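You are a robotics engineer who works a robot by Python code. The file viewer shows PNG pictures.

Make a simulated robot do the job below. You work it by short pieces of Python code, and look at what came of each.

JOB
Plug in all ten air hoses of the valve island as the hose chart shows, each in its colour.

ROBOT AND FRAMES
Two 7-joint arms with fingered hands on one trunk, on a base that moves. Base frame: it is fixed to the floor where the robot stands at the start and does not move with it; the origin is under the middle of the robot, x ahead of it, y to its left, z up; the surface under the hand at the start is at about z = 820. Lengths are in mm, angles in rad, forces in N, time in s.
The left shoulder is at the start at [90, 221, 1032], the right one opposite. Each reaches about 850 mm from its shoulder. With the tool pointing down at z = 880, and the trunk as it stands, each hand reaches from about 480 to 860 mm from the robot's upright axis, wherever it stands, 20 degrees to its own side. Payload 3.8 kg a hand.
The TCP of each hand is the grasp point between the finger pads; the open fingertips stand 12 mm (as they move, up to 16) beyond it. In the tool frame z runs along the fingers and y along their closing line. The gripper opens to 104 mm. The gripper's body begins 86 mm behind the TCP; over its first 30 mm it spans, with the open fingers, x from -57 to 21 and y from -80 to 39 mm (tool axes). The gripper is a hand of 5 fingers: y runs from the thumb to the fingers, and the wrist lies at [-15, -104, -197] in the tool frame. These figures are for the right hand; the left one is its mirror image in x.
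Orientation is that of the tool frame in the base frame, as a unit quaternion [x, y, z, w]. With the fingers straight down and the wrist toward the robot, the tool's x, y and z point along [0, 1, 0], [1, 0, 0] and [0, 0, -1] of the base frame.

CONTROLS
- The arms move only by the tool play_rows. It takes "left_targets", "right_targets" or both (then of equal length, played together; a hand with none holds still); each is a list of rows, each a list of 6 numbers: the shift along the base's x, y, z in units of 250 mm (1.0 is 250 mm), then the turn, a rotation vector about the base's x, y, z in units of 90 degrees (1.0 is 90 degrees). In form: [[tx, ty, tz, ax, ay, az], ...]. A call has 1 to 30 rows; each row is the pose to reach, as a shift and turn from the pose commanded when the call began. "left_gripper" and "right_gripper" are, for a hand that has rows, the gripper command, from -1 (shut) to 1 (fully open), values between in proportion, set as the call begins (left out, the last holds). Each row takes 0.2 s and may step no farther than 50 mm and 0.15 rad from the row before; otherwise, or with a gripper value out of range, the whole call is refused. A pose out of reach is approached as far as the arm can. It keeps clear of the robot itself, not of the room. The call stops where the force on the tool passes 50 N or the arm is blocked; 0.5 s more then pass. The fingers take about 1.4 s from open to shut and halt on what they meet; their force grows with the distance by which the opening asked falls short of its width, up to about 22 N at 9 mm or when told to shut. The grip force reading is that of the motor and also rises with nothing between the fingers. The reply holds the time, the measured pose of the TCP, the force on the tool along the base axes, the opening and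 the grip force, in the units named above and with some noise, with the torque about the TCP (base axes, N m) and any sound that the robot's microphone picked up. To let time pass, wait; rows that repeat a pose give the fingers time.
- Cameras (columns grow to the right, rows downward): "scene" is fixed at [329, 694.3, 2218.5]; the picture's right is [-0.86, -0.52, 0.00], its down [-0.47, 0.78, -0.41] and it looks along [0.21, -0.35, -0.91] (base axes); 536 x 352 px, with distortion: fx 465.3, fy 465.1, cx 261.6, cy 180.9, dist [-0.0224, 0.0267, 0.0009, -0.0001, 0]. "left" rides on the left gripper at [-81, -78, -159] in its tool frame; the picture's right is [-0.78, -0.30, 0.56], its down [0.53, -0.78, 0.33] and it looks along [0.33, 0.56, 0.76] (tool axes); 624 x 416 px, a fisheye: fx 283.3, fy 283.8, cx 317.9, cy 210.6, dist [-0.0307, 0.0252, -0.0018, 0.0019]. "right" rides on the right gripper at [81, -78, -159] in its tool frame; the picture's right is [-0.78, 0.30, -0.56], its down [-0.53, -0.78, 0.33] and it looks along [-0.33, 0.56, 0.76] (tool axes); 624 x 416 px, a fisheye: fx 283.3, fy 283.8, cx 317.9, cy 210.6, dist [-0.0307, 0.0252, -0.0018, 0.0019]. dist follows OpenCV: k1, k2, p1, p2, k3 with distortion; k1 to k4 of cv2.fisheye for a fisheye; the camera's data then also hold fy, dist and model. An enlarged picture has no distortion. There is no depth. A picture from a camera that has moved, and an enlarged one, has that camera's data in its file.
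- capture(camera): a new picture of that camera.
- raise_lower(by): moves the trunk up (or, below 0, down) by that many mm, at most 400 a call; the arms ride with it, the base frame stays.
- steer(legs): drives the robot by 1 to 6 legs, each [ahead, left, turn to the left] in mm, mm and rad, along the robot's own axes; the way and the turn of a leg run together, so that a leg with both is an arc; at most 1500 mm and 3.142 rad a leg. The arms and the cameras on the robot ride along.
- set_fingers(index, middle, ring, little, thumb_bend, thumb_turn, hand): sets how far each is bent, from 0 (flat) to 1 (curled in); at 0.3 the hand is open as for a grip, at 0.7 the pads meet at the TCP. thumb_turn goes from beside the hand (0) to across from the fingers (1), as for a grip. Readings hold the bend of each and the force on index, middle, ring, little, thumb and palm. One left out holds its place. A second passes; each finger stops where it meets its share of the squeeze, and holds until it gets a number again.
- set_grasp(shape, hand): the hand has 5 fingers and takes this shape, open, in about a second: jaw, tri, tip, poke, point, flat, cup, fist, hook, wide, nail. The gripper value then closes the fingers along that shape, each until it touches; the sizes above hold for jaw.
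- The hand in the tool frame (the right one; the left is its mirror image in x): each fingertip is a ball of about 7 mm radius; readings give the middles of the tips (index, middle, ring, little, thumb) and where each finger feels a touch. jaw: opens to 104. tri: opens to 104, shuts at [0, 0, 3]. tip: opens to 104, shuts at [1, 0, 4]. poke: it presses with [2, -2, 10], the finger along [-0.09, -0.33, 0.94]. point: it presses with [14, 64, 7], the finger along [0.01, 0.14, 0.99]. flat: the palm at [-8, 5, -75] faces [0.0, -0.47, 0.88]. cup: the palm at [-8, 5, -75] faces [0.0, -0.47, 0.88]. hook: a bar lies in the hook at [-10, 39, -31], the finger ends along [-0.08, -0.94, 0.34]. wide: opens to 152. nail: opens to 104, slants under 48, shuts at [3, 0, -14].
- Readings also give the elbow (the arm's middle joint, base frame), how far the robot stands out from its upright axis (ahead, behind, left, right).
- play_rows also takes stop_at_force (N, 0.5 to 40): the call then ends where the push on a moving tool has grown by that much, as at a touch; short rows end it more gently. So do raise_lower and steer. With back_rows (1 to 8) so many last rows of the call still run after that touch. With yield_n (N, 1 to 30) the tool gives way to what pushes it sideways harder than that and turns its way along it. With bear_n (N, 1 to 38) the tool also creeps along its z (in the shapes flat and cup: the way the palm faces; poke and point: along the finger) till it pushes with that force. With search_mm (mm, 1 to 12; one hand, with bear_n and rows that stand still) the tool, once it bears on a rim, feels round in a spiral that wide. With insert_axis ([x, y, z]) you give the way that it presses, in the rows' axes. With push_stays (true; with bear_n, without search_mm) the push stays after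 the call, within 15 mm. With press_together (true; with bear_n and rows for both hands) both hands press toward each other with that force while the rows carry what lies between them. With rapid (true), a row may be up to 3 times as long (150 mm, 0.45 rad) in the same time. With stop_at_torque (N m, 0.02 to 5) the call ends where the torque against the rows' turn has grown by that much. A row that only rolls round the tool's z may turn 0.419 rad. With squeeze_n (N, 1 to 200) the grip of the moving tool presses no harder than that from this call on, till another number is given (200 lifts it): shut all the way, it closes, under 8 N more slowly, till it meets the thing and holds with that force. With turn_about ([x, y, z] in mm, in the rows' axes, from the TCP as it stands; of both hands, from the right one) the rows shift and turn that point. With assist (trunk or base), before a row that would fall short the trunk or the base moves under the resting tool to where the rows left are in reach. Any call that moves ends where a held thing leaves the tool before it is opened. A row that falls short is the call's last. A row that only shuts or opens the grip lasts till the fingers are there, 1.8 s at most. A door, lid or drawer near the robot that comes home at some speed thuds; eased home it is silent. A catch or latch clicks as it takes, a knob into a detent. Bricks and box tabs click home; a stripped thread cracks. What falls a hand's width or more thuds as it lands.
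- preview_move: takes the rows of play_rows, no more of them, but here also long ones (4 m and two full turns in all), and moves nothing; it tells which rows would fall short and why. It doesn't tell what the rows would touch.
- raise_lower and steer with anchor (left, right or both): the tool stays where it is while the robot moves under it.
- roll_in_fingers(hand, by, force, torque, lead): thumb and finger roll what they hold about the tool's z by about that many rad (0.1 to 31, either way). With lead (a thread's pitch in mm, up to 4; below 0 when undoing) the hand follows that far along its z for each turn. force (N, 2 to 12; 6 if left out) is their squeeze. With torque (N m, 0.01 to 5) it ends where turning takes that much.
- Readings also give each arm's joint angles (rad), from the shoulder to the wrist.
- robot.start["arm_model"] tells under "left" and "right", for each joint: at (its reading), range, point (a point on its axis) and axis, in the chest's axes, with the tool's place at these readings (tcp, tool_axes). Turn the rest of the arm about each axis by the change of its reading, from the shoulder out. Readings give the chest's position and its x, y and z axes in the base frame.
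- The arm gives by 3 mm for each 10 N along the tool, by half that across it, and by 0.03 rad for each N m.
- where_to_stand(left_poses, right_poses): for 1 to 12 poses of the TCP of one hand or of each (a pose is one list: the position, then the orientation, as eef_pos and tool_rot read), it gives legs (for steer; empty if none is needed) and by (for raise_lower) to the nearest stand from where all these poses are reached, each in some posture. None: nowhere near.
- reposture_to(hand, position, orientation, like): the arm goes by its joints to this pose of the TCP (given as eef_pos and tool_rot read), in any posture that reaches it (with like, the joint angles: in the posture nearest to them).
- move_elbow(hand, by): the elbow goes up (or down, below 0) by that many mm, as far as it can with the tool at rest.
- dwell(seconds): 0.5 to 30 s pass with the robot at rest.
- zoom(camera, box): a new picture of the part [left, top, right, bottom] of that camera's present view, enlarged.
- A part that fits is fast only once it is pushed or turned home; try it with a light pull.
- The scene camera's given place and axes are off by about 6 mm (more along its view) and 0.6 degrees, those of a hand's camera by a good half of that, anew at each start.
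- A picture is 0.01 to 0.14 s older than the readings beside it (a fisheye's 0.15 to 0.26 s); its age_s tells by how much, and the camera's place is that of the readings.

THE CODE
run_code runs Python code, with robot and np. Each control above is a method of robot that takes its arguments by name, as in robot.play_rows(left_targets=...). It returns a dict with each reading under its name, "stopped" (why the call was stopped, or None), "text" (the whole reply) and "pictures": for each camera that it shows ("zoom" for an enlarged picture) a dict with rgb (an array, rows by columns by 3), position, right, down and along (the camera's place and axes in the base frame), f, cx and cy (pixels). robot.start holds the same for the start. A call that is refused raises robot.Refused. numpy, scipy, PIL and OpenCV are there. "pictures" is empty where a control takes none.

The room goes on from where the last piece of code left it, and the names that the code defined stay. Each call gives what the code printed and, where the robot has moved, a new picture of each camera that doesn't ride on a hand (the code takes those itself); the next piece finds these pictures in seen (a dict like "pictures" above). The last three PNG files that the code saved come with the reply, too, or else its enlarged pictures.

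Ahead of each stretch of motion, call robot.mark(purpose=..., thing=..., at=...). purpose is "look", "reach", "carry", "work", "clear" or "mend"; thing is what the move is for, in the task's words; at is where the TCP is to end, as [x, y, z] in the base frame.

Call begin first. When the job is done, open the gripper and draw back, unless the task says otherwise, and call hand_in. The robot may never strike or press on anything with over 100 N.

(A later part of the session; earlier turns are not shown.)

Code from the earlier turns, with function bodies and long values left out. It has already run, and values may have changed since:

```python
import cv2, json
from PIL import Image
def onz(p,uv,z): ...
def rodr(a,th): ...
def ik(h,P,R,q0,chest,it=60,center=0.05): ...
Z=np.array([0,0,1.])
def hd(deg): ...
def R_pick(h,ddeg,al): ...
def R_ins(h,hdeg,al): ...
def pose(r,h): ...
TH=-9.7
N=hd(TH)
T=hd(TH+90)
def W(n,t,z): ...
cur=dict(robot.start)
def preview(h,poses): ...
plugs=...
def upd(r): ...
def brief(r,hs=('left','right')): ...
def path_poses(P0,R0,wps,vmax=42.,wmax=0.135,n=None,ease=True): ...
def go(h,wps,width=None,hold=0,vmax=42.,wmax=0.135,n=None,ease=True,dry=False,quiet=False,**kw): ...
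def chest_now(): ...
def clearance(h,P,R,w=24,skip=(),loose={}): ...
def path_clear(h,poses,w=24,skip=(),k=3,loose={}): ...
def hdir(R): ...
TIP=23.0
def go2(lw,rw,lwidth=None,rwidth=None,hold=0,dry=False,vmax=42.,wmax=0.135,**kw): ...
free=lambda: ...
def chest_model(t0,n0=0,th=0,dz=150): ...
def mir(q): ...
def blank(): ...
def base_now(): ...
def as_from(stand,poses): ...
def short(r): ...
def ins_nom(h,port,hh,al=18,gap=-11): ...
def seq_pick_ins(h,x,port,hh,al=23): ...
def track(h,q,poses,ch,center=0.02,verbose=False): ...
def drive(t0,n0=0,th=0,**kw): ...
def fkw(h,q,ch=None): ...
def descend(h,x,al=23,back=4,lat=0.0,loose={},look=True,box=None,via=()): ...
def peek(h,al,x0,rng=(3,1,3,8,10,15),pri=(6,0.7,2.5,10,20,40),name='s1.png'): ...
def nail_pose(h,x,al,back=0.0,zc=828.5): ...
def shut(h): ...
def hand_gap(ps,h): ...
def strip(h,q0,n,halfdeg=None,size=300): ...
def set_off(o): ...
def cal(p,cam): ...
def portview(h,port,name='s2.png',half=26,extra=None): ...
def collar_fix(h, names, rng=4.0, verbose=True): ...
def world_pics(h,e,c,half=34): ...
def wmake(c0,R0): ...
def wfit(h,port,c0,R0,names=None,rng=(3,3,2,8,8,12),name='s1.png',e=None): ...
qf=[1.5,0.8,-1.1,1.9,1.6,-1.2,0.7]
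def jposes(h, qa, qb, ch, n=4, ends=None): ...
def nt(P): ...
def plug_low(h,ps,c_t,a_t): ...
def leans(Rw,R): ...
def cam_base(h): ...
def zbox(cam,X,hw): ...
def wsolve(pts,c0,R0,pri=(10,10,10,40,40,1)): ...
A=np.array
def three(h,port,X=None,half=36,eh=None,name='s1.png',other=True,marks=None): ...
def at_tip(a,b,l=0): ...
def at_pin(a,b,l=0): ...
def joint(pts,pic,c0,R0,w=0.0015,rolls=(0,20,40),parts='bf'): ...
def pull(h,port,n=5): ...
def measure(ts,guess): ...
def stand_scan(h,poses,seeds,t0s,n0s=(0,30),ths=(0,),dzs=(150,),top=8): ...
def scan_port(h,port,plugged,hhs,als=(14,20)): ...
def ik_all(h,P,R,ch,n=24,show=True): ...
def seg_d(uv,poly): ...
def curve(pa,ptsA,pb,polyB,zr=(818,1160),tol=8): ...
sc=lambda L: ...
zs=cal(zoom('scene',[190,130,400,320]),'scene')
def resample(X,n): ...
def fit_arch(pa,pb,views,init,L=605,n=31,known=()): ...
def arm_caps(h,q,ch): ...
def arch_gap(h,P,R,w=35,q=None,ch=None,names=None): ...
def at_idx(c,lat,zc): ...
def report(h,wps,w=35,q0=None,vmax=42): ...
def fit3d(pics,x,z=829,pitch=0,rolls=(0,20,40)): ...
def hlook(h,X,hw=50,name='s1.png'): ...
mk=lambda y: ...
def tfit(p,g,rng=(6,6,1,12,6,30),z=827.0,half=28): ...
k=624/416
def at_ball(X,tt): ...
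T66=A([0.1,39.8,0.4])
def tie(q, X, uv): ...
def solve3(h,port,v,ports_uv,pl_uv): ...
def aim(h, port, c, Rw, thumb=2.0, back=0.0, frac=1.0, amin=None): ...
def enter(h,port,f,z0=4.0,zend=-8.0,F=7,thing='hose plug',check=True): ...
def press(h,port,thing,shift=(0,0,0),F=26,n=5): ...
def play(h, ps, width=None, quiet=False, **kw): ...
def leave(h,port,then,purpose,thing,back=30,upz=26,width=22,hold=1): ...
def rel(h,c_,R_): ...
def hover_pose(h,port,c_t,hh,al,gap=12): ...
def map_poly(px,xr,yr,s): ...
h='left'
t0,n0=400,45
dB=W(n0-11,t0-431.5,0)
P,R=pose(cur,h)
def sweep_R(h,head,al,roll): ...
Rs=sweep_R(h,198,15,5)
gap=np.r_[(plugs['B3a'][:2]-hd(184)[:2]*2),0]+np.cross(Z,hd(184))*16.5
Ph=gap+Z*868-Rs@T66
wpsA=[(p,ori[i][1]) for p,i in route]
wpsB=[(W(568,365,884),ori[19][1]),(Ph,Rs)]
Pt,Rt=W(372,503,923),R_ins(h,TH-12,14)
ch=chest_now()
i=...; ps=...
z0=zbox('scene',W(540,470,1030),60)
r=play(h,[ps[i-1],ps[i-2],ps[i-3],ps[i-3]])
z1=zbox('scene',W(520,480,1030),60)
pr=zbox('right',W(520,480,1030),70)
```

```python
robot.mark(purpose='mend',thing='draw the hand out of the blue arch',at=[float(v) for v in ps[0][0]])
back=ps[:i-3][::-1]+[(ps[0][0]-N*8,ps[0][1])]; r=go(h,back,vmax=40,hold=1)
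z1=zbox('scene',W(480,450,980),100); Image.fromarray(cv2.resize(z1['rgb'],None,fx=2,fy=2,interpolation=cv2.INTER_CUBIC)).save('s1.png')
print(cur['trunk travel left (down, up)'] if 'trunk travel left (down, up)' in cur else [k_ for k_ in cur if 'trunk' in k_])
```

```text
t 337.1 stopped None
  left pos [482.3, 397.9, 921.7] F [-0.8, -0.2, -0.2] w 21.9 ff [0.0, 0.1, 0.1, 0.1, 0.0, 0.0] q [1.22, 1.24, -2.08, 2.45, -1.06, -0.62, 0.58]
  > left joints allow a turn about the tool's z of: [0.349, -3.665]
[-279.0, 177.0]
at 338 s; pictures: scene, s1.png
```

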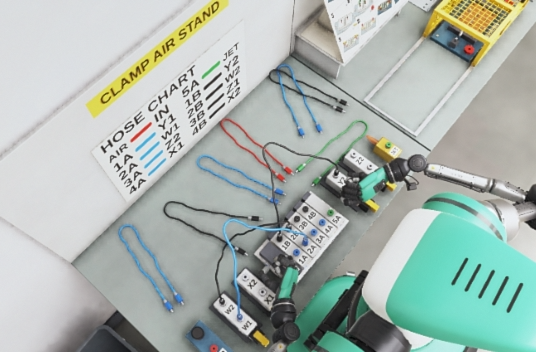

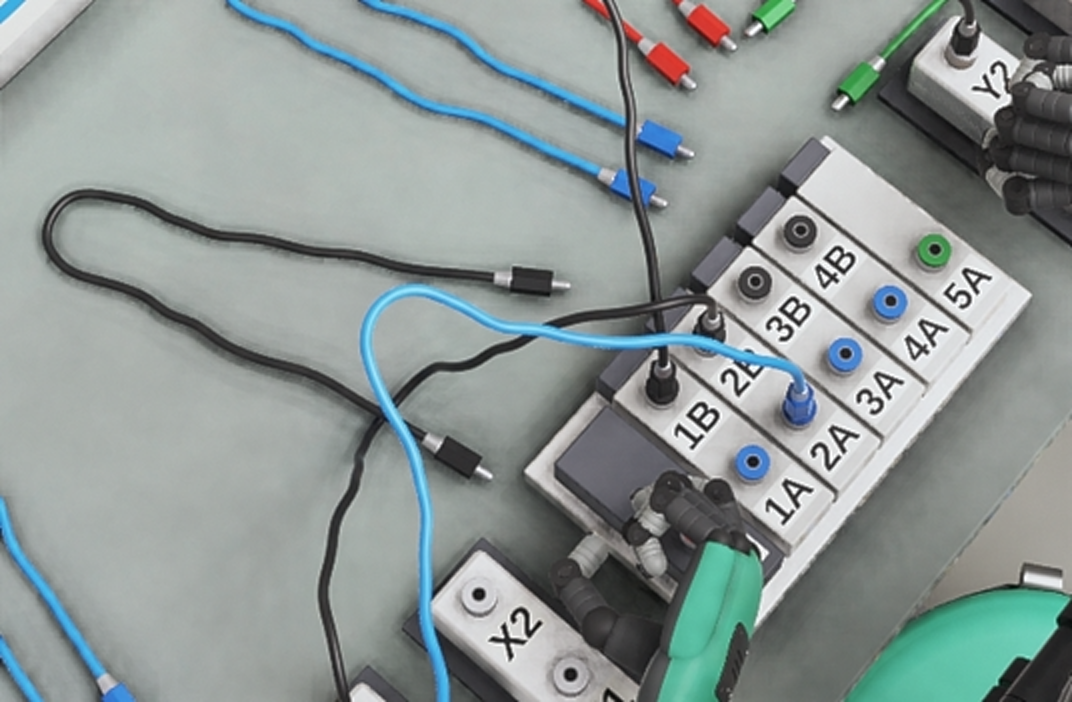

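```python
robot.mark(purpose='reach',thing='blue hose for 1A and Y1',at=[float(v) for v in A(cur['left_eef_pos'])+[0,0,130]])
ch_lo=chest_now(); r=upd(robot.raise_lower(by=130)); brief(r); ch=chest_now(); print(ch_lo[0],ch[0],nt(ch[0]))
def route(h,pts,Pe,Re,seed=None,ch=None):
    # pts: [(position, share of the turn)], turning as the joints would
    ch=ch or chest_now(); P,R=pose(cur,h); qe,e_,m,_=ik(h,Pe,Re,seed if seed is not None else qf,ch); print(h,'end',qe.round(2),round(e_),round(m,2))
    ori=jposes(h,A(cur[h+'_joint angles']),qe,ch,40,((P,R),(Pe,Re)))
    return [(p,ori[max(0,int(round(s*40))-1)][1]) for p,s in pts]+[(Pe,Re)]
def report2(lw,rw,wl=36,wr=36):
    for h,w,wd in (('left',lw,wl),('right',rw,wr)): print(h); report(h,w,w=wd)
Rr_=R_pick('right',184,12)
lw=route('left',[(W(465,440,1050),0.3),(W(530,400,1048),0.7)],W(570,385,1030),R_pick('left',195,10))
rw=route('right',[(W(470,150,1075),0.2),(W(560,125,1055),0.6)],W(600,115,1030),Rr_)
report2(lw,rw); blank()
```

```text
t 339.9 stopped None
  left pos [484.3, 397.7, 1050.9] F [-0.3, 0.3, 0.5] w 21.9 ff [0.0, 0.0, 0.0, 0.1, 0.0, 0.0] q [0.43, 1.23, -1.29, 2.38, -0.95, -0.4, 0.36]
  right pos [412.1, 106.3, 1089.8] F [-0.6, -0.2, -0.2] w 22.1 ff [0.0, 0.0, 0.1, 0.0, 0.1, 0.0] q [-0.88, 0.84, 0.55, 2.38, -1.22, 0.76, 0.76]
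[ 107.   391.4 1208.5] [  85.4  393.9 1338.8] [18, 403, 1339]
left end [ 1.2   0.41 -1.32  1.23  1.63 -1.   -0.42] 0 0.81
right end [ 1.32  0.47 -1.24  0.45  1.85 -1.79 -1.74] 37 0.21
left
arches [(34, 'B2', 'thumb', [497, 464, 1026], 7), (48, 'K3', 'idx', [460, 377, 1007], 4), (91, 'K1', 'idx', [466, 381, 961], 4)]
fixed [(109.7, 'h1B', 'idx', 2), (122.0, 'h2B', 'idx', 3), (128.5, 'h2A', 'idx', 1)] other hand 180 q end [ 1.01  0.33 -1.    1.23  1.37 -1.17 -0.44]
15 rows: every row is in reach
right
arches [(41, 'K3', 'idx', [579, 222, 1047], 14), (196, 'B2', 'idx', [388, 364, 964], 1), (201, 'K1', 'idx', [440, 358, 953], 4)]
fixed [(107.6, 'hY2', 'thumb', 5), (117.8, 'Y', 'cam', 5), (117.9, 'Yarm', 'cam', 5)] other hand 215 q end [ 1.26  0.42 -0.89  0.43  1.5  -1.87 -1.75]
24 rows: right hand would fall short: row 23, 24 (row 23: the arm is stretched; short by 4.0 mm and 0.087 rad; the last pose is in reach with the trunk moved by -150.0 mm; with assist the robot looks for a place from which the rows are in reach)
at 340 s; pictures: scene, b.png
```

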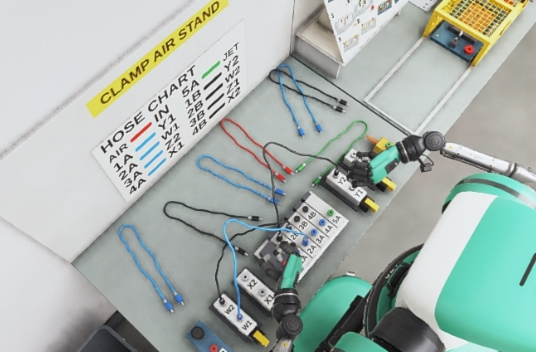

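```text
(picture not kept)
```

```python
rw=route('right',[(W(465,145,1075),0.2),(W(545,120,1055),0.6)],W(575,110,1030),R_pick('right',180,-4))
report('right',rw,w=36)
r=go2(lw,rw,dry=True)
if 'fall short' not in r['text']:
    robot.mark(purpose='reach',thing='both plugs of the blue hose for 1A and Y1',at=[float(v) for v in lw[-1][0]])
    go2(lw,rw,lwidth=66,rwidth=22)
    z1=zbox('scene',W(520,280,1030),130); Image.fromarray(cv2.resize(z1['rgb'],None,fx=2,fy=2,interpolation=cv2.INTER_CUBIC)).save('s1.png')
    for h in ('left','right'):
        P,R=pose(cur,h); print(h,[arch_gap(h,P-[0,0,dz],R,80 if h=='left' else 36)[0] for dz in (0,45,90,130)])
```

```text
right end [ 1.2   0.8  -1.23  0.98  1.97 -1.46 -1.69] 0 0.55
arches [(47, 'K3', 'idx', [558, 215, 1040], 12), (199, 'B2', 'idx', [388, 364, 964], 1), (208, 'K1', 'idx', [440, 358, 953], 3)]
fixed [(106.3, 'hY2', 'thumb', 5), (110.4, 'Yarm', 'cam', 4), (111.3, 'Y', 'cam', 4)] other hand 217 q end [ 1.09  0.76 -0.99  0.98  1.81 -1.54 -1.67]
21 rows: every row is in reach
21 rows: ['every row is in reach']
t 344.8 stopped None
  left pos [624.3, 284.2, 1029.7] F [0.1, 0.5, -0.2] w 65.7 ff [0.0, 0.0, 0.0, 0.0, 0.1, 0.1] q [0.97, 0.32, -0.95, 1.25, 1.32, -1.19, -0.43]
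  right pos [584.8, 12.0, 1031.9] F [1.3, -0.3, 0.3] w 22.1 ff [0.0, 0.1, 0.0, 0.0, 0.1, 0.0] q [1.05, 0.75, -0.92, 0.99, 1.75, -1.56, -1.66]
  > left joints allow a turn about the tool's z of: [0.698, -2.618]
  > right joints allow a turn about the tool's z of: [4.363, -1.396]
left [(31, 'B2', 'thumb', [516, 477, 1043]), (36, 'B2', 'thumb', [516, 477, 1043]), (25, 'B2', 'flange', [520, 487, 1052]), (11, 'B2', 'flange', [519, 505, 1064])]
right [(53, 'K3', 'idx', [552, 213, 1038]), (42, 'K3', 'idx', [533, 204, 1029]), (55, 'K3', 'idx', [510, 187, 1017]), (66, 'K3', 'palm', [495, 172, 1008])]
at 345 s; pictures: scene, s1.png
```

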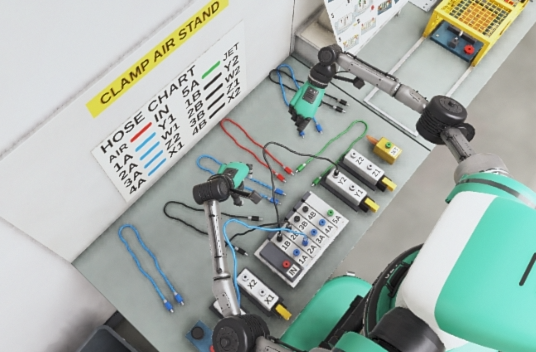

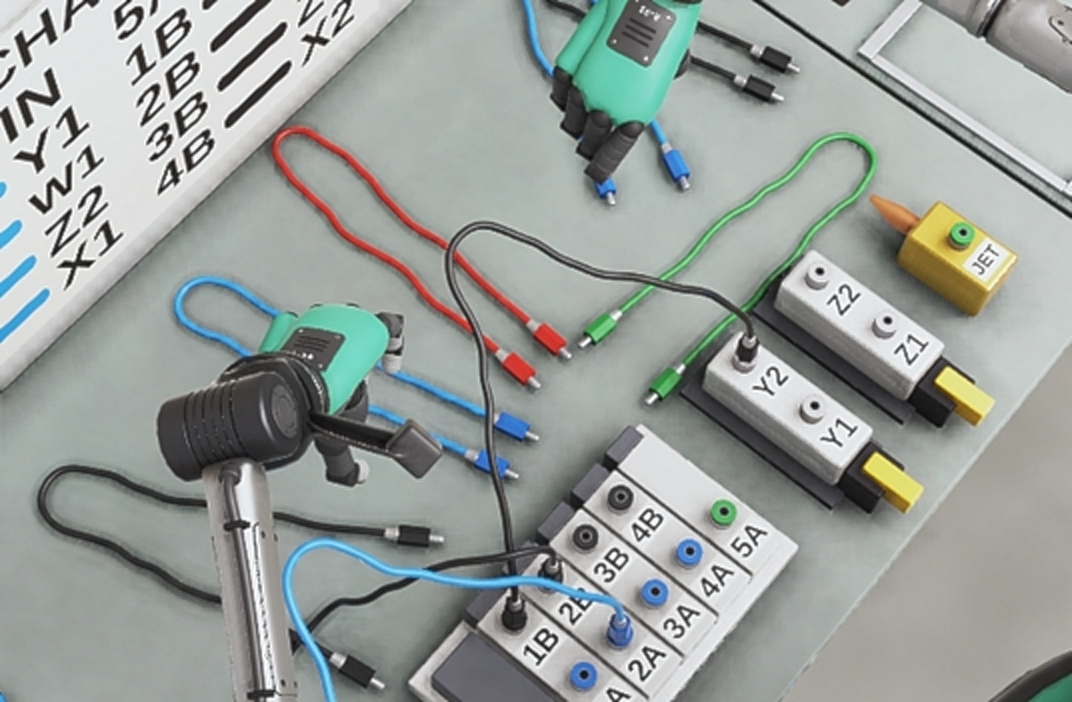

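```python
h='left'
robot.mark(purpose='reach',thing='blue hose plug for 1A',at=[float(v) for v in Ph])
r=upd(robot.raise_lower(by=-130)); brief(r)
if np.linalg.norm(r['left_ft_force'])<5:
    Ph2=gap+Z*860-Rs@T66; wps=[(W(550,345,880),Rs),(Ph2,Rs)]; report(h,wps,w=80)
    r=go(h,wps,hold=1,vmax=30); pl=hlook(h,gap+Z*828,hw=48)
```

```text
t 347.1 stopped None
  left pos [625.5, 283.7, 902.9] F [-0.2, 0.4, -0.2] w 65.7 ff [0.0, 0.0, 0.0, 0.1, 0.1, 0.1] q [0.89, 0.26, -0.73, 1.38, 1.13, -1.35, -0.42]
  right pos [583.9, 12.2, 901.7] F [-0.5, 0.4, 0.5] w 22.1 ff [0.0, 0.1, 0.0, 0.1, 0.0, 0.1] q [0.88, 0.67, -0.45, 1.15, 1.45, -1.74, -1.58]
arches [(-25, 'B2', 'arm', [432, 570, 1048], 0), (8, 'K1', 'thumb', [518, 427, 906], 0), (13, 'K3', 'palm', [516, 328, 997], 2)]
fixed [(27.7, 'sol', 'thumb', 2), (38.8, 'isl', 'thumb', 2), (47.5, 'table', 'idx', 2)] other hand 110 q end [ 0.87  0.14 -0.86  1.34  1.03 -1.3  -0.2 ]
3 rows: every row is in reach
t 348.6 stopped None
  left pos [567.5, 219.9, 861.6] F [0.4, -0.4, 0.3] w 65.7 ff [0.1, 0.1, 0.0, 0.1, 0.1, 0.0] q [0.84, 0.13, -0.84, 1.35, 1.0, -1.32, -0.2]
  > left joints allow a turn about the tool's z of: [0.873, -2.269]
at 349 s; pictures: scene, s1.png
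```

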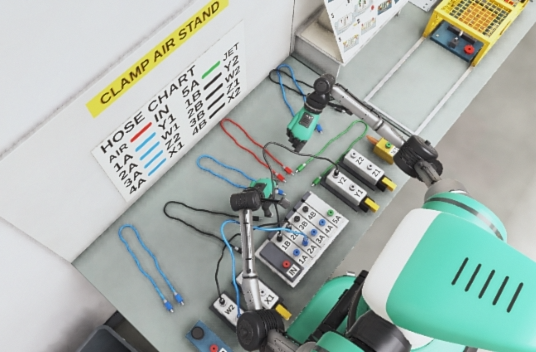

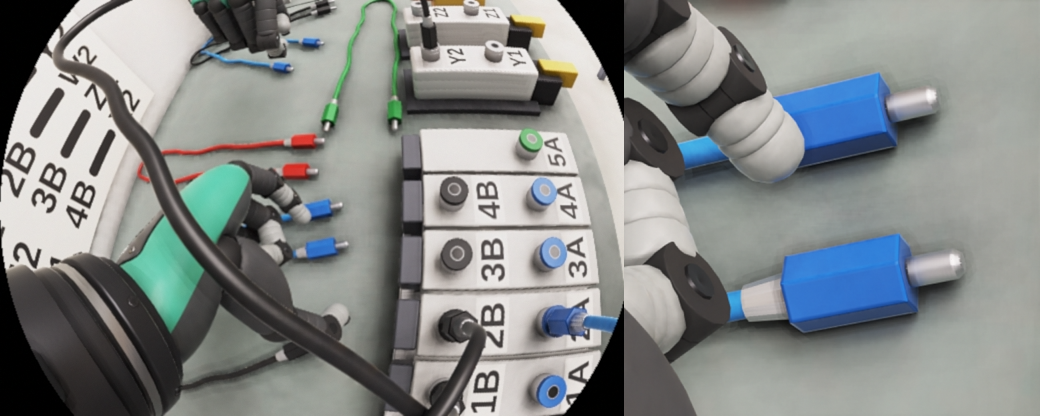

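```python
ya,ca,Ra_,i1=tfit(pl,plugs['B3a'],z=826.6,rng=(6,6,.3,5,2,8)); yb,cb_,Rb_,i2=tfit(pl,plugs['B3b'],z=826.6,rng=(6,6,.3,5,2,8))
rt0=np.cross(Z,hd(ya[3])); print('spacing',(cb_-ca)@rt0)
b0=np.r_[(ca-hd(ya[3])*1)[:2],0]
w1=[at_ball(b0+rt0*18+Z*843,T66)]; w2=[at_ball(b0+rt0*17+Z*835,T66),at_ball(b0+rt0*13+Z*831,T66),at_ball(b0+rt0*13+T*12+Z*829.8,T66),at_ball(b0+rt0*13+T*36+Z*829.8,T66)]
print(path_clear(h,w2,w=80,skip=('table',),loose={'K2b':plugs['K2b']}))
robot.mark(purpose='work',thing='slide the blue hose plug clear of its twin',at=[float(v) for v in w2[-1][0]])
ps=path_poses(*pose(cur,h),w1,vmax=12,ease=False); ps+=path_poses(*ps[-1],w2,vmax=6)
r=play(h,ps+[ps[-1]],stop_at_force=6); P,R=pose(cur,h); pl=hlook(h,P+R@T66+T*12,hw=48)
```

```text
[5.737e+02 2.009e+02 8.266e+02 1.840e+02 3.000e+00 1.000e-01] score 0.36
[576.6 166.2 826.9 187.5   5.   -5.8] score 0.23
spacing 34.84254931158214
[(15.5, 'sol', 'thumb', 1), (19.2, 'K2b', 'thumb', 2), (28.2, 'islbase', 'thumb', 2)]
t 351.7 stopped None
  left pos [570.1, 262.6, 834.2] F [-0.1, -0.7, -0.1] w 65.7 ff [0.2, 0.1, 0.0, 0.0, 0.0, 0.0] q [0.77, 0.23, -0.81, 1.4, 1.04, -1.29, -0.28]
  > left joints allow a turn about the tool's z of: [1.047, -2.618]
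at 352 s; pictures: scene, s1.png
```

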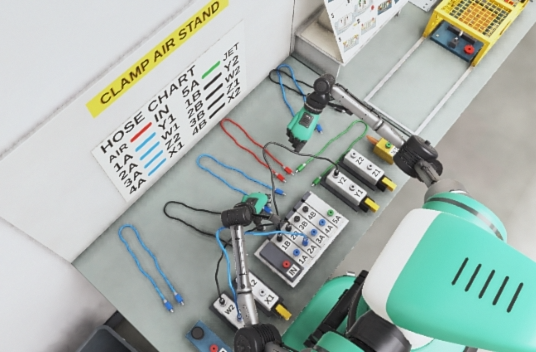

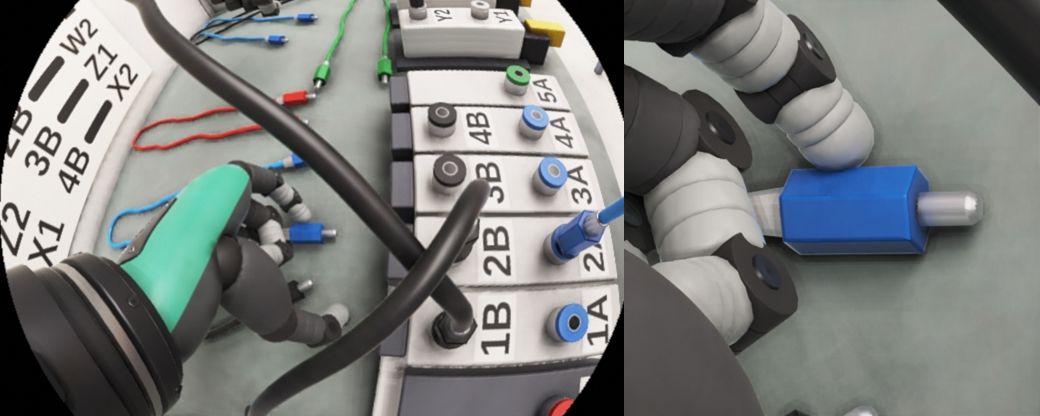

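```python
P,R=pose(cur,h); xg=A([*(ca+T*20)[:2],178.]); Pg,Rg=nail_pose(h,xg,17,back=3)
robot.mark(purpose='reach',thing='blue hose plug for 1A',at=[float(v) for v in Pg])
r=go(h,[(P-T*24+[0,0,1],R)],n=3,quiet=True)
r=go(h,[(Pg+[0,0,26],Rg)],n=5,hold=1,width=22); pl=hlook(h,np.r_[xg[:2],827],hw=48)
ya,ca2,Ra_,i1=tfit(pl,xg,z=826.6,rng=(12,14,.3,8,2,25)); print(nt(ca2)); Image.fromarray(i1).save('s2.png')
```

```text
t 354.5 stopped None
  left pos [576.2, 219.3, 839.7] F [-0.3, 0.2, -0.8] w 21.9 ff [0.1, 0.0, 0.1, 0.0, 0.0, 0.0] q [0.94, 0.02, -0.8, 0.98, 1.24, -1.37, -0.75]
  > left joints allow a turn about the tool's z of: [0.349, -2.269]
[ 5.904e+02  2.315e+02  8.268e+02  1.712e+02  2.000e-01 -1.070e+01] score 0.15
[543, 328, 827]
at 355 s; pictures: scene, s1.png, s2.png
```

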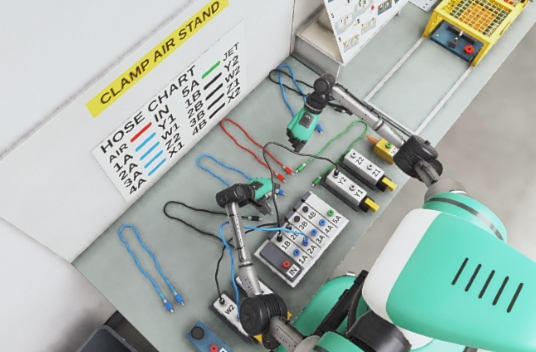

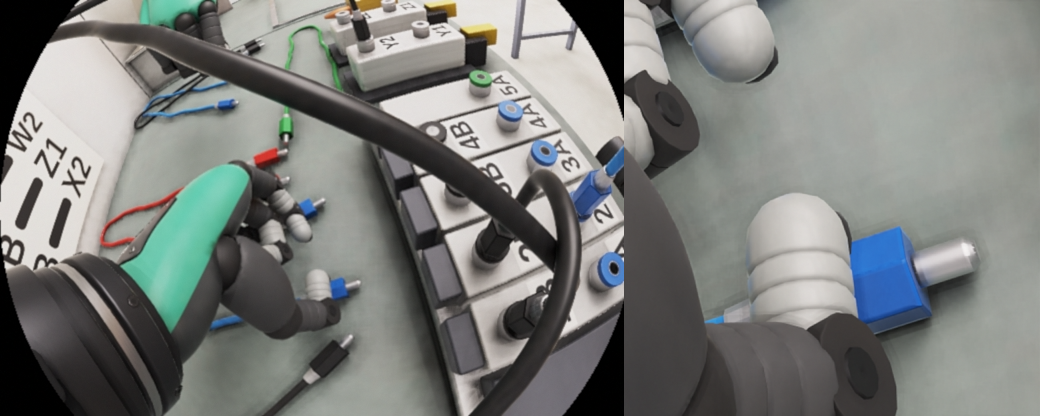

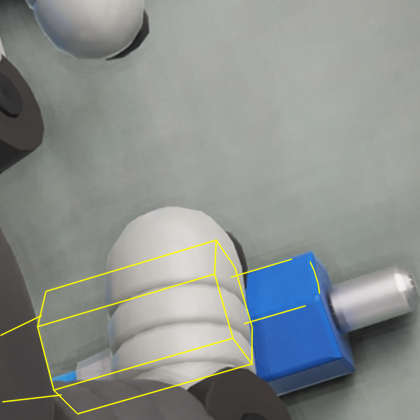

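```python
tp=onz(pl,A([347,256])*k,826.6); fr=onz(pl,A([297,272])*k,826.6); yaw=np.degrees(np.arctan2(*(tp-fr)[1::-1]))%360; ca2=tp-hd(yaw)*TIP; print(tp,fr,yaw,nt(ca2))
ya,ca2,Ra_,i1=tfit(pl,[ca2[0],ca2[1],yaw],z=826.6,rng=(2,2,.3,6,2,25)); print(nt(ca2))
Rd=sweep_R(h,178,17,0); Rd=rodr(hd(178),np.radians(4))@Rd if (rodr(hd(178),np.radians(4))@Rd)[2,1]>0 else rodr(hd(178),np.radians(-4))@Rd
th_t=A([-1.5,-20,-14.5]); X0=np.r_[(ca2-hd(ya[3])*2)[:2],0]
robot.mark(purpose='mend',thing='slide the blue hose plug back from the black one',at=[float(v) for v in X0-T*18+Z*843-Rd@th_t])
r=go(h,[(X0+Z*848-Rd@th_t,Rd),(X0+Z*838-Rd@th_t,Rd)],vmax=4,stop_at_force=2)
P,R=pose(cur,h); r=go(h,[(P-T*20,Rd)],n=4,bear_n=2,insert_axis=[0,0,-1])
P,R=pose(cur,h); pl=hlook(h,X0+Z*827-T*14,hw=44)
```

```text
[557.61115798 241.52734315 826.6       ] [566.3866774  240.41188553 826.6       ] 172.75597190901806 [532, 333, 827]
[579.5 236.7 826.6 169.3   5.   28.4] score 0.15
[531, 331, 827]
t 356.3 stopped stopped in row 6 (left hand): the force on the tool changed by as much as was asked; the commanded pose now lies on the row's line, as far along as the tool got
  left pos [578.6, 213.6, 828.3] F [-0.2, 0.1, 1.8] w 22.1 ff [0.1, 0.0, 0.1, 0.0, 1.1, 0.1] q [0.9, 0.02, -0.77, 0.96, 1.26, -1.32, -0.83]
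  > left_touch: [-, -, -, -, [2.4, -21.4, -8.1]]
  > left joints allow a turn about the tool's z of: [0.349, -2.269]
  > stopped in row 6 (left hand): the force on the tool changed by as much as was asked; the commanded pose now lies on the row's line, as far along as the tool got
t 357.5 stopped None
  left pos [575.6, 195.4, 826.9] F [-0.7, -0.9, 0.5] w 22.9 ff [0.0, 0.0, 0.1, 0.0, 0.1, 0.0] q [0.93, -0.05, -0.78, 0.87, 1.26, -1.31, -0.84]
  > left joints allow a turn about the tool's z of: [0.175, -2.094]
at 358 s; pictures: scene, s1.png
```

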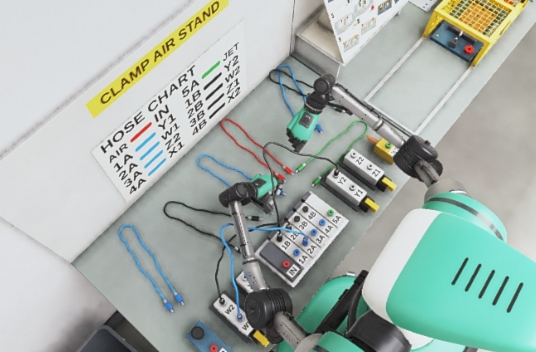

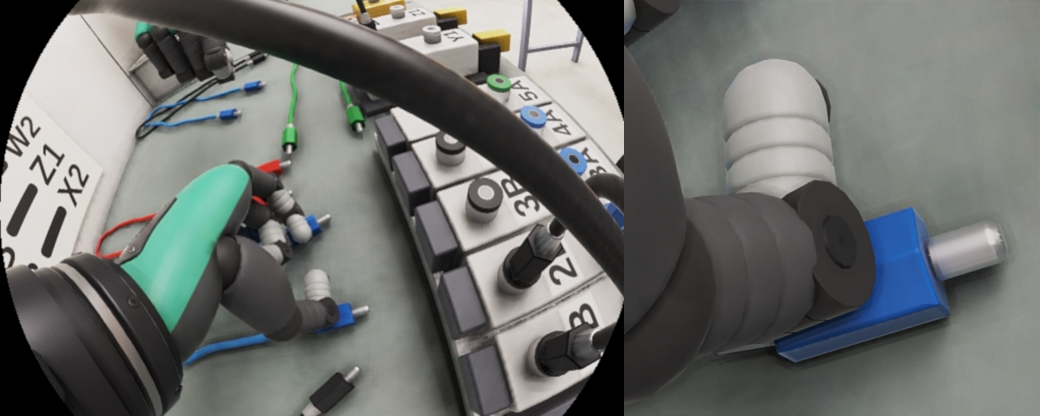

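```python
import inspect
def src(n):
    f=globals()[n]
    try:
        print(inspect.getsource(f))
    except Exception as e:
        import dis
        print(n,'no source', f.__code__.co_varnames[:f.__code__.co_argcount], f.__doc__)
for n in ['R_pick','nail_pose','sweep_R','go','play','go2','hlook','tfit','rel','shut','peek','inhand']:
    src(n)
```

```text
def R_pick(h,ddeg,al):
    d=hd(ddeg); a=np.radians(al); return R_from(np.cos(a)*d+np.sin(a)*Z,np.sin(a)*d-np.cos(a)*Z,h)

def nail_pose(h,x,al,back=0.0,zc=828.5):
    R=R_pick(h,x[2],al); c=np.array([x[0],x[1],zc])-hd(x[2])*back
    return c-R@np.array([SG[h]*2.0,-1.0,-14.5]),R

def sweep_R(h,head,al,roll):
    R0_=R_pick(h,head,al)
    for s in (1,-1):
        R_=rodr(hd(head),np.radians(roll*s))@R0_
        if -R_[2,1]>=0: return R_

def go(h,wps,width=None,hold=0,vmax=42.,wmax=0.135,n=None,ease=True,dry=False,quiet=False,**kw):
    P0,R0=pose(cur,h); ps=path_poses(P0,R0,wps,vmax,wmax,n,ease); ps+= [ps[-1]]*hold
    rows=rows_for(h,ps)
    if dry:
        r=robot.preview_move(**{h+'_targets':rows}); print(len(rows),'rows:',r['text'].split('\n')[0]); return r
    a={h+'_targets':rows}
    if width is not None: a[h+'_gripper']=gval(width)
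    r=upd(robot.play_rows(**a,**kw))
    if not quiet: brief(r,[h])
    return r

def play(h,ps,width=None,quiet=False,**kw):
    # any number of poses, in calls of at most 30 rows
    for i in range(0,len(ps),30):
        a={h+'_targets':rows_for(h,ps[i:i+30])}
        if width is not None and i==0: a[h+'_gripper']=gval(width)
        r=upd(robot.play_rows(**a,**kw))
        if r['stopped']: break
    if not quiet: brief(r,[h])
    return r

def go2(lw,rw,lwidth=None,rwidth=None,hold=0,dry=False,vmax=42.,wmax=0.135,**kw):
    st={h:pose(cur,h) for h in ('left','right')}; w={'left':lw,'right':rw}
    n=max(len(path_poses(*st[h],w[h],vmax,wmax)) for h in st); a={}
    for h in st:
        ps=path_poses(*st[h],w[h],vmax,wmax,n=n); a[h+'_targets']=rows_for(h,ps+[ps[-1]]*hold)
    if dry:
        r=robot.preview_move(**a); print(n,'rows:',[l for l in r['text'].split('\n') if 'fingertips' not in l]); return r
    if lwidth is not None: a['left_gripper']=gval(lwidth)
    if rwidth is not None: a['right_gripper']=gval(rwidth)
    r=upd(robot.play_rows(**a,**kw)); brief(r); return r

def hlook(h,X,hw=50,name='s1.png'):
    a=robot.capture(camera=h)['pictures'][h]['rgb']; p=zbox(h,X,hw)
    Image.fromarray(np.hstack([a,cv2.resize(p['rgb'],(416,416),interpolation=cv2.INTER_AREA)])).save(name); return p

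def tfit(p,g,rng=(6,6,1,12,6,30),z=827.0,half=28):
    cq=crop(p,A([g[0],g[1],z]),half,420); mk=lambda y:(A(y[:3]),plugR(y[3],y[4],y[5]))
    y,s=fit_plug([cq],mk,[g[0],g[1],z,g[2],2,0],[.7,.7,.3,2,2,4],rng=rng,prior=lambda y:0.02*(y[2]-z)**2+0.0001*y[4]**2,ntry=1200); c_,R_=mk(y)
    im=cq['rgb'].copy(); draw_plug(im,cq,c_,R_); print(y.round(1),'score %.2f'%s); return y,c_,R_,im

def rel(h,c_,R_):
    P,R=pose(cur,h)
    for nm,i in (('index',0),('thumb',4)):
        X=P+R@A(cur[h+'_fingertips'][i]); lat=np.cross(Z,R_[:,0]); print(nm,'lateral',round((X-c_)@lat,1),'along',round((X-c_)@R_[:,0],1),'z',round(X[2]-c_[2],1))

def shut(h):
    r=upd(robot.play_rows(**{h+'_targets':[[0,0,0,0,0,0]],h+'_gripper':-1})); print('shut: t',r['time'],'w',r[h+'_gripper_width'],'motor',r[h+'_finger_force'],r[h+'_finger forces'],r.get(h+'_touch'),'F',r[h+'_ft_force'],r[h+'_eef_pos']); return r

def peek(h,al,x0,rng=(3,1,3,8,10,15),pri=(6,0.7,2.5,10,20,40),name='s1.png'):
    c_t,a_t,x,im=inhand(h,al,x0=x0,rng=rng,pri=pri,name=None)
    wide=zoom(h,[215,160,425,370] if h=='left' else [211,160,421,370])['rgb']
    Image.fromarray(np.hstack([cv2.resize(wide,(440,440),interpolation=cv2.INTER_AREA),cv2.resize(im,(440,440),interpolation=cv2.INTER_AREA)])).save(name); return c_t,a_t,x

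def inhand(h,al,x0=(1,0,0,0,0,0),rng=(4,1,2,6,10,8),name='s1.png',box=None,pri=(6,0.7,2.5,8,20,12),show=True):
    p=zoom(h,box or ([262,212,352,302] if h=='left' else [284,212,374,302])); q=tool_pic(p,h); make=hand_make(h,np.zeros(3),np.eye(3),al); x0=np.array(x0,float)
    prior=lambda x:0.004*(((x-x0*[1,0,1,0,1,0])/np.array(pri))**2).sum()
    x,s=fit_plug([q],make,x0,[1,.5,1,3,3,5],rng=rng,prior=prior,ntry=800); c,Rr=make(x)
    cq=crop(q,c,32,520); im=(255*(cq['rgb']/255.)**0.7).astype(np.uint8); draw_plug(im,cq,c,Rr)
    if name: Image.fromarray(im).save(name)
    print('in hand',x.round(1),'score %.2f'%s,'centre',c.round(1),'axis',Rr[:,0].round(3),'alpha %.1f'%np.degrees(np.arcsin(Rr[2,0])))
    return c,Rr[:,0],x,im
at 358 s; pictures: none, as the robot has not moved
```

```python
from PIL import Image
pL=robot.capture(camera='left')['pictures']['left']
pR=robot.capture(camera='right')['pictures']['right']
im=Image.new('RGB',(1248,416))
im.paste(Image.fromarray(pL['rgb']),(0,0)); im.paste(Image.fromarray(pR['rgb']),(624,0))
im=im.resize((1872,624),Image.LANCZOS); im.save('s1.png')
zs=robot.zoom(camera='scene',box=zbox('scene',np.array([570,240,827.]),60))['pictures']['zoom']
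print(zs['rgb'].shape)
Image.fromarray(zs['rgb']).resize((int(zs['rgb'].shape[1]*2),int(zs['rgb'].shape[0]*2)),Image.LANCZOS).save('s2.png')
brief(cur)
```

```text
Traceback (most recent call last):
  File "code224", line 7, in <module>
    zs=robot.zoom(camera='scene',box=zbox('scene',np.array([570,240,827.]),60))['pictures']['zoom']
       ~~~~~~~~~~^^^^^^^^^^^^^^^^^^^^^^^^^^^^^^^^^^^^^^^^^^^^^^^^^^^^^^^^^^^^^^
Refused: Expecting value: line 1 column 200001 (char 200000)
at 358 s; pictures: s1.png
```

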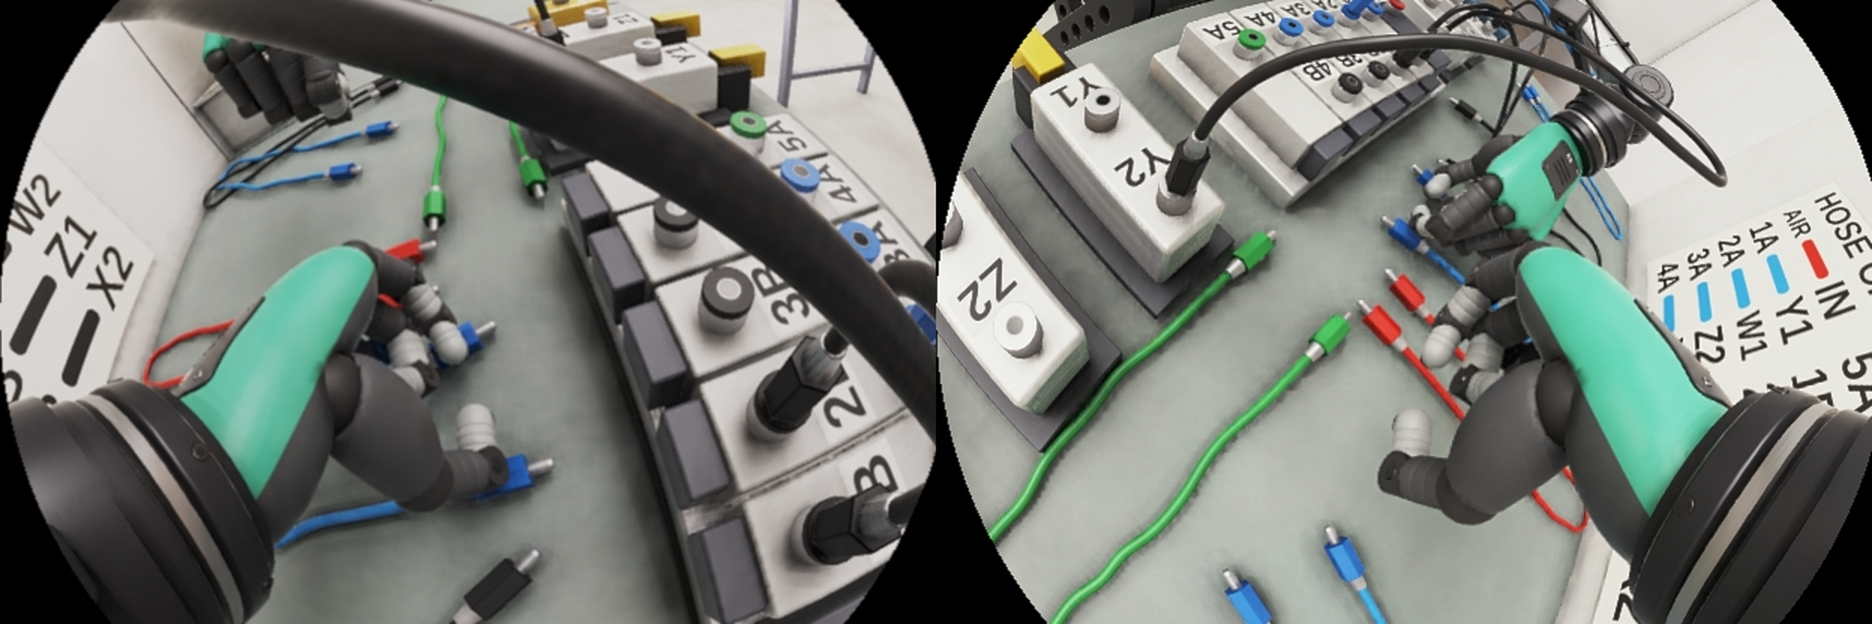

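```python
pa=zbox('left',A([582,240,827.]),55)
ya,ca,Ra_,ima=tfit(pa,(579.5,237,171),rng=(8,8,1,15,6,30))
pk=zbox('left',A([592,278,827.]),45)
yk,ck,Rk_,imk=tfit(pk,(592,278,200),rng=(8,8,1,15,6,30))
pb=zbox('right',A([578,164,827.]),45)
yb,cb,Rb_,imb=tfit(pb,(578,164,185),rng=(8,8,1,15,6,30))
Image.fromarray(np.hstack([ima,imk,imb])).save('s1.png')
Image.fromarray(pa['rgb']).save('s2.png')
print(nt(ca),nt(ck),nt(cb))
rel('left',ca,Ra_)
brief(cur)
print(cur['left_fingertips'],cur['left_bend'])
```

```text
[5.789e+02 2.382e+02 8.271e+02 1.748e+02 7.700e+00 3.000e-01] score 0.27
[596.7 282.  826.6 203.5   1.4   7.2] score 0.37
[ 5.776e+02  1.608e+02  8.271e+02  1.769e+02  8.000e-01 -3.990e+01] score 0.20
[531, 332, 827] [541, 379, 827] [542, 256, 827]
index lateral 58.7 along -6.2 z 15.0
thumb lateral 22.5 along -4.0 z 14.1
t 357.5 stopped None
  left pos [575.6, 195.4, 826.9] F [-0.7, -0.9, 0.5] w 22.9 ff [0.0, 0.0, 0.1, 0.0, 0.1, 0.0] q [0.93, -0.05, -0.78, 0.87, 1.26, -1.31, -0.84]
  right pos [584.6, 12.0, 900.8] F [-0.5, 1.1, 0.9] w 22.1 ff [0.0, 0.0, 0.1, 0.0, 0.0, 0.0] q [0.87, 0.67, -0.45, 1.15, 1.45, -1.74, -1.58]
  > left joints allow a turn about the tool's z of: [0.175, -2.094]
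[[-1.6, 17.5, -14.2], [8.7, -4.1, -47.2], [25.5, -7.9, -54.2], [35.4, -8.9, -62.2], [-2.1, -19.0, -15.7]] [0.72, 0.93, 0.95, 0.96, 0.5, 1.0]
at 358 s; pictures: s1.png, s2.png
```

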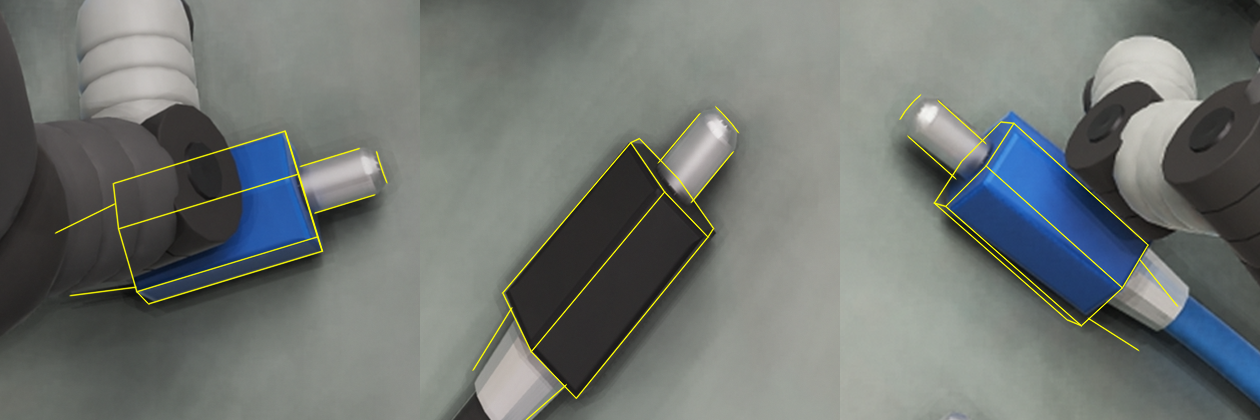

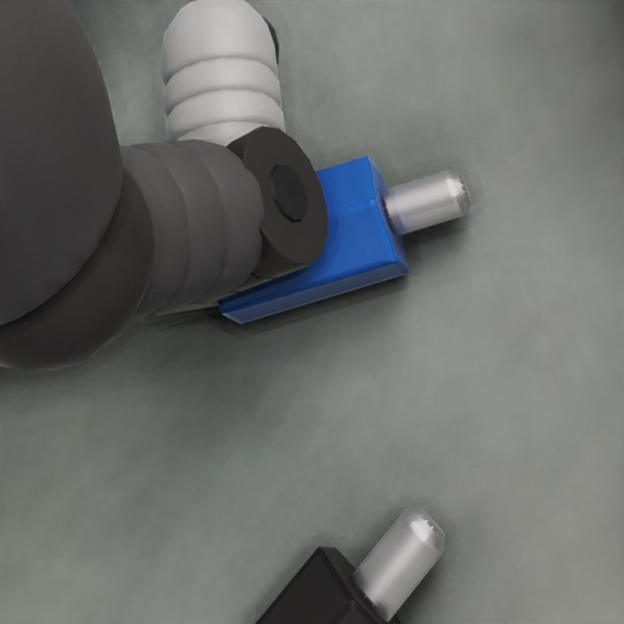

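```python
h='left'
print(T66, Rd.round(3))
Rs=Rd
tt=A([-2.0,-39.8,0.4])
P,R=pose(cur,h)
up=at_ball(A([589,258,846.]),tt)
dip=at_ball(A([589,258,830.]),tt)
print(up[0].round(1),dip[0].round(1))
loose={'B3a':(578.9,238.2,174),'K2b':(596.7,282,203.5),'B3b':(577.6,162,180)}
print(clearance(h,*dip,w=66,loose=loose)[:5])
Rq=R_pick(h,177,17)
endp=(A([589,283,830.])-Rq@tt,Rq)
print(clearance(h,*endp,w=66,loose={k:v for k,v in loose.items() if k!='K2b'})[:5])
pk_=nail_pose(h,(578.9,238.2,177),17,back=3,zc=830.7); print(pk_[0].round(1))
print(clearance(h,*pk_,w=22,loose={'K2b':(598,299,190),'B3b':loose['B3b']})[:5])
ps=[(P+[0,3,20],R)]+path_poses(P+[0,3,20],R,[up],vmax=20)
preview(h,ps+[dip,endp,pk_])
```

```text
[ 0.1 39.8  0.4] [[ 0.955 -0.035 -0.295]
 [-0.054 -0.997 -0.056]
 [-0.292  0.07  -0.954]]
[589.6 218.2 848.6] [589.6 218.2 832.6]
[(3.5, 'K2b', 'thumb'), (8.4, 'B3a', 'thumb'), (10.6, 'B3b', 'idx'), (17.7, 'table', 'thumb'), (64.6, 'sol', 'thumb')]
[(16.3, 'B3a', 'idx'), (16.9, 'table', 'idx'), (21.3, 'B3b', 'idx'), (60.8, 'sol', 'thumb'), (63.3, 'islbase', 'thumb')]
[579.5 237.2 816.2]
[(3.4, 'table', 'idx'), (9.6, 'K2b', 'thumb'), (24.3, 'B3b', 'idx'), (52.7, 'sol', 'thumb'), (55.3, 'islbase', 'thumb')]
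at 358 s; pictures: scene
```

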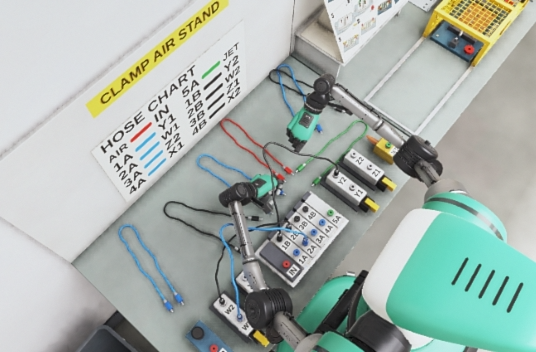

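```python
print(preview(h,ps+[dip,endp,pk_]))
robot.mark(purpose='reach',thing='blue hose plug for 1A (make room for the thumb)',at=[float(v) for v in up[0]])
r=play(h,ps+[ps[-1]],width=66)
print(cur['left_fingertips'])
pa=zbox('left',A([586,258,827.]),70)
ya,ca,Ra_,ima=tfit(pa,(578.9,238.2,173),rng=(5,5,1,10,5,30))
yk,ck,Rk_,imk=tfit(pa,(596,281,203.5),rng=(5,5,1,10,5,30))
Image.fromarray(np.hstack([ima,imk,cv2.resize(pa['rgb'],(420,420),interpolation=cv2.INTER_AREA)])).save('s1.png')
rel(h,ca,Ra_); rel(h,ck,Rk_)
```

```text
{'stopped': None, 'text': 'every row is in reach\nleft fingertips at the last pose, as now bent (base frame): [[580.0, 218.0, 831.0], [601.0, 239.0, 860.0], [619.0, 242.0, 863.0], [632.0, 243.0, 866.0], [583.0, 255.0, 832.0]]', 'every row is in reach': '', 'left fingertips at the last pose, as now bent (base frame)': [[580.0, 218.0, 831.0], [601.0, 239.0, 860.0], [619.0, 242.0, 863.0], [632.0, 243.0, 866.0], [583.0, 255.0, 832.0]], 'pictures': {}}
t 358.6 stopped None
  left pos [587.4, 217.1, 849.1] F [0.8, 0.6, -0.4] w 65.5 ff [0.0, 0.0, 0.0, 0.0, 0.1, 0.0] q [0.97, 0.04, -0.82, 0.95, 1.34, -1.33, -0.81]
  > left joints allow a turn about the tool's z of: [0.349, -2.443]
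[[0.2, 41.6, -0.7], [8.7, -4.1, -47.2], [25.5, -7.9, -54.2], [35.4, -8.9, -62.2], [1.0, -40.1, -0.5]]
[ 5.785e+02  2.388e+02  8.268e+02  1.739e+02  2.400e+00 -8.000e-01] score 0.34
[596.1 283.  826.9 204.5   2.1   2.8] score 0.38
index lateral 61.9 along -15.5 z 26.1
thumb lateral -19.3 along -10.2 z 19.4
index lateral 93.5 along 52.5 z 26.0
thumb lateral 21.0 along 15.7 z 19.3
at 359 s; pictures: scene, s1.png
```

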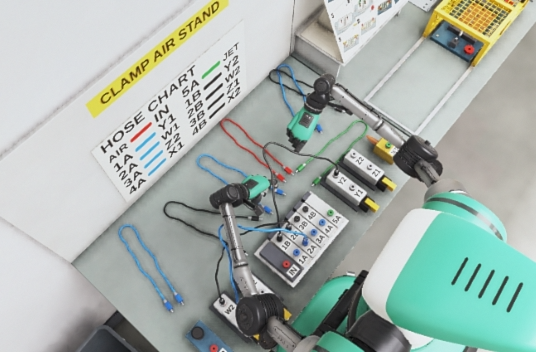

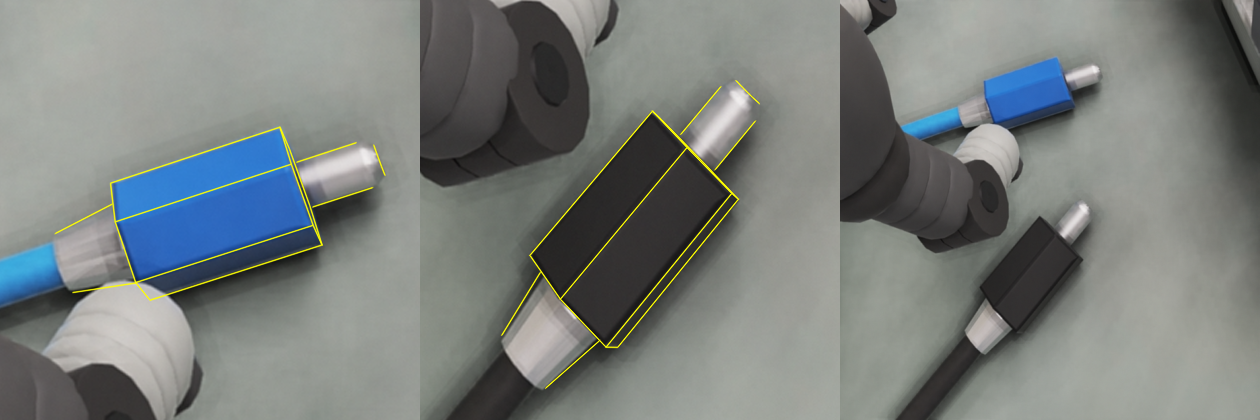

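```python
tt=A([1.0,-40.1,-0.5])
dip=at_ball(A([596,258.5,830.]),tt)
endp=(A([591,287,830.])-Rq@tt,Rq)
P,R=pose(cur,h)
ps=path_poses(P,R,[dip],vmax=12,ease=False); ps+=path_poses(*ps[-1],[endp],vmax=10,ease=False)
robot.mark(purpose='work',thing='push the black hose plug aside',at=[float(v) for v in endp[0]])
r=play(h,ps,stop_at_force=12)
pa=zbox('left',A([586,268,827.]),85)
ya,ca,Ra_,ima=tfit(pa,(578.5,238.8,174),rng=(5,5,1,10,5,30))
yk,ck,Rk_,imk=tfit(pa,(594,300,190),rng=(10,10,1,25,5,30))
Image.fromarray(np.hstack([ima,imk,cv2.resize(pa['rgb'],(420,420),interpolation=cv2.INTER_AREA)])).save('s1.png')
rel(h,ca,Ra_); rel(h,ck,Rk_)
```

```text
t 360.9 stopped None
  left pos [589.7, 248.7, 829.7] F [0.1, 0.5, 0.4] w 65.6 ff [0.0, 0.0, 0.0, 0.0, 0.1, 0.1] q [0.96, 0.08, -0.84, 0.97, 1.31, -1.37, -0.81]
  > left joints allow a turn about the tool's z of: [0.349, -2.443]
[578.2 241.9 826.9 173.7   2.9   1.6] score 0.36
[592.3 303.3 827.3 194.2   4.7   3.9] score 0.27
index lateral 33.5 along -13.4 z 3.1
thumb lateral -48.9 along -9.6 z 5.2
index lateral 91.8 along 27.6 z 2.8
thumb lateral 13.4 along 2.3 z 4.9
at 361 s; pictures: scene, s1.png
```

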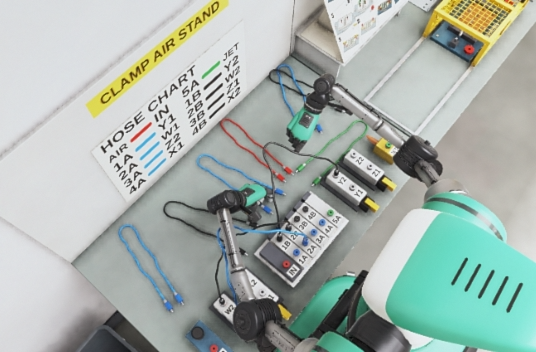

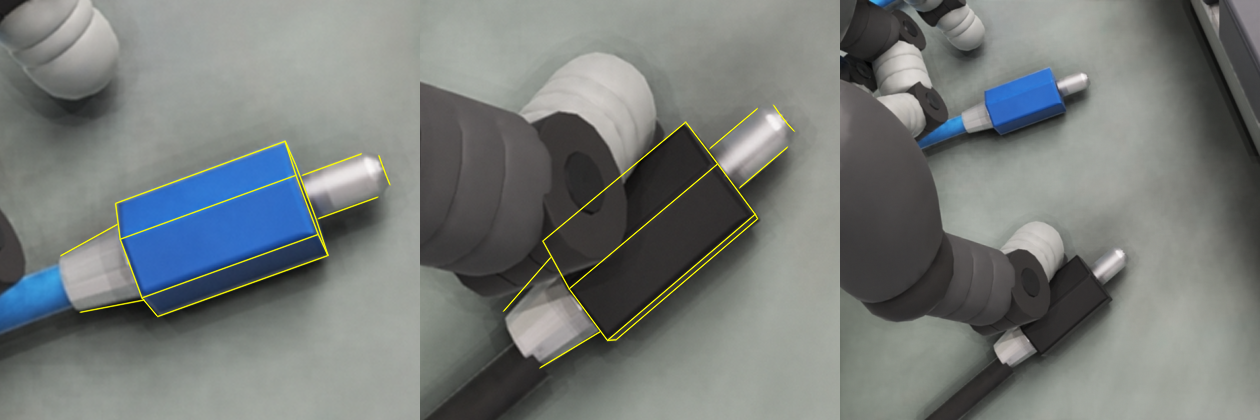

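```python
pk_=nail_pose(h,(578.2,241.7,176),17,back=3,zc=830.7)
P,R=pose(cur,h)
mid=(pk_[0]+[2,1,9],pk_[1])
ps=[(P+(mid[0]-P)*0.4,R),mid]+path_poses(*mid,[pk_],vmax=5,ease=False)
robot.mark(purpose='reach',thing='blue hose plug for 1A',at=[float(v) for v in pk_[0]])
r=play(h,ps+[ps[-1]],width=22,stop_at_force=5)
pa=zbox('left',A([582,252,827.]),75)
ya,ca,Ra_,ima=tfit(pa,(578.2,241.9,174),rng=(5,5,1,10,5,30))
Image.fromarray(np.hstack([ima,cv2.resize(pa['rgb'],(420,420),interpolation=cv2.INTER_AREA)])).save('s1.png')
rel(h,ca,Ra_)
```

```text
t 362.5 stopped None
  left pos [578.3, 239.6, 816.4] F [-0.5, -0.4, 0.1] w 20.5 ff [0.1, 0.1, 0.0, 0.0, 0.0, 0.0] q [0.93, 0.06, -0.85, 0.95, 1.31, -1.35, -0.83]
  > left joints allow a turn about the tool's z of: [0.349, -2.443]
[5.789e+02 2.372e+02 8.272e+02 1.742e+02 3.300e+00 1.000e-01] score 0.39
index lateral 11.8 along -1.5 z 3.6
thumb lateral -19.7 along -2.5 z 6.2
at 363 s; pictures: scene, s1.png
```

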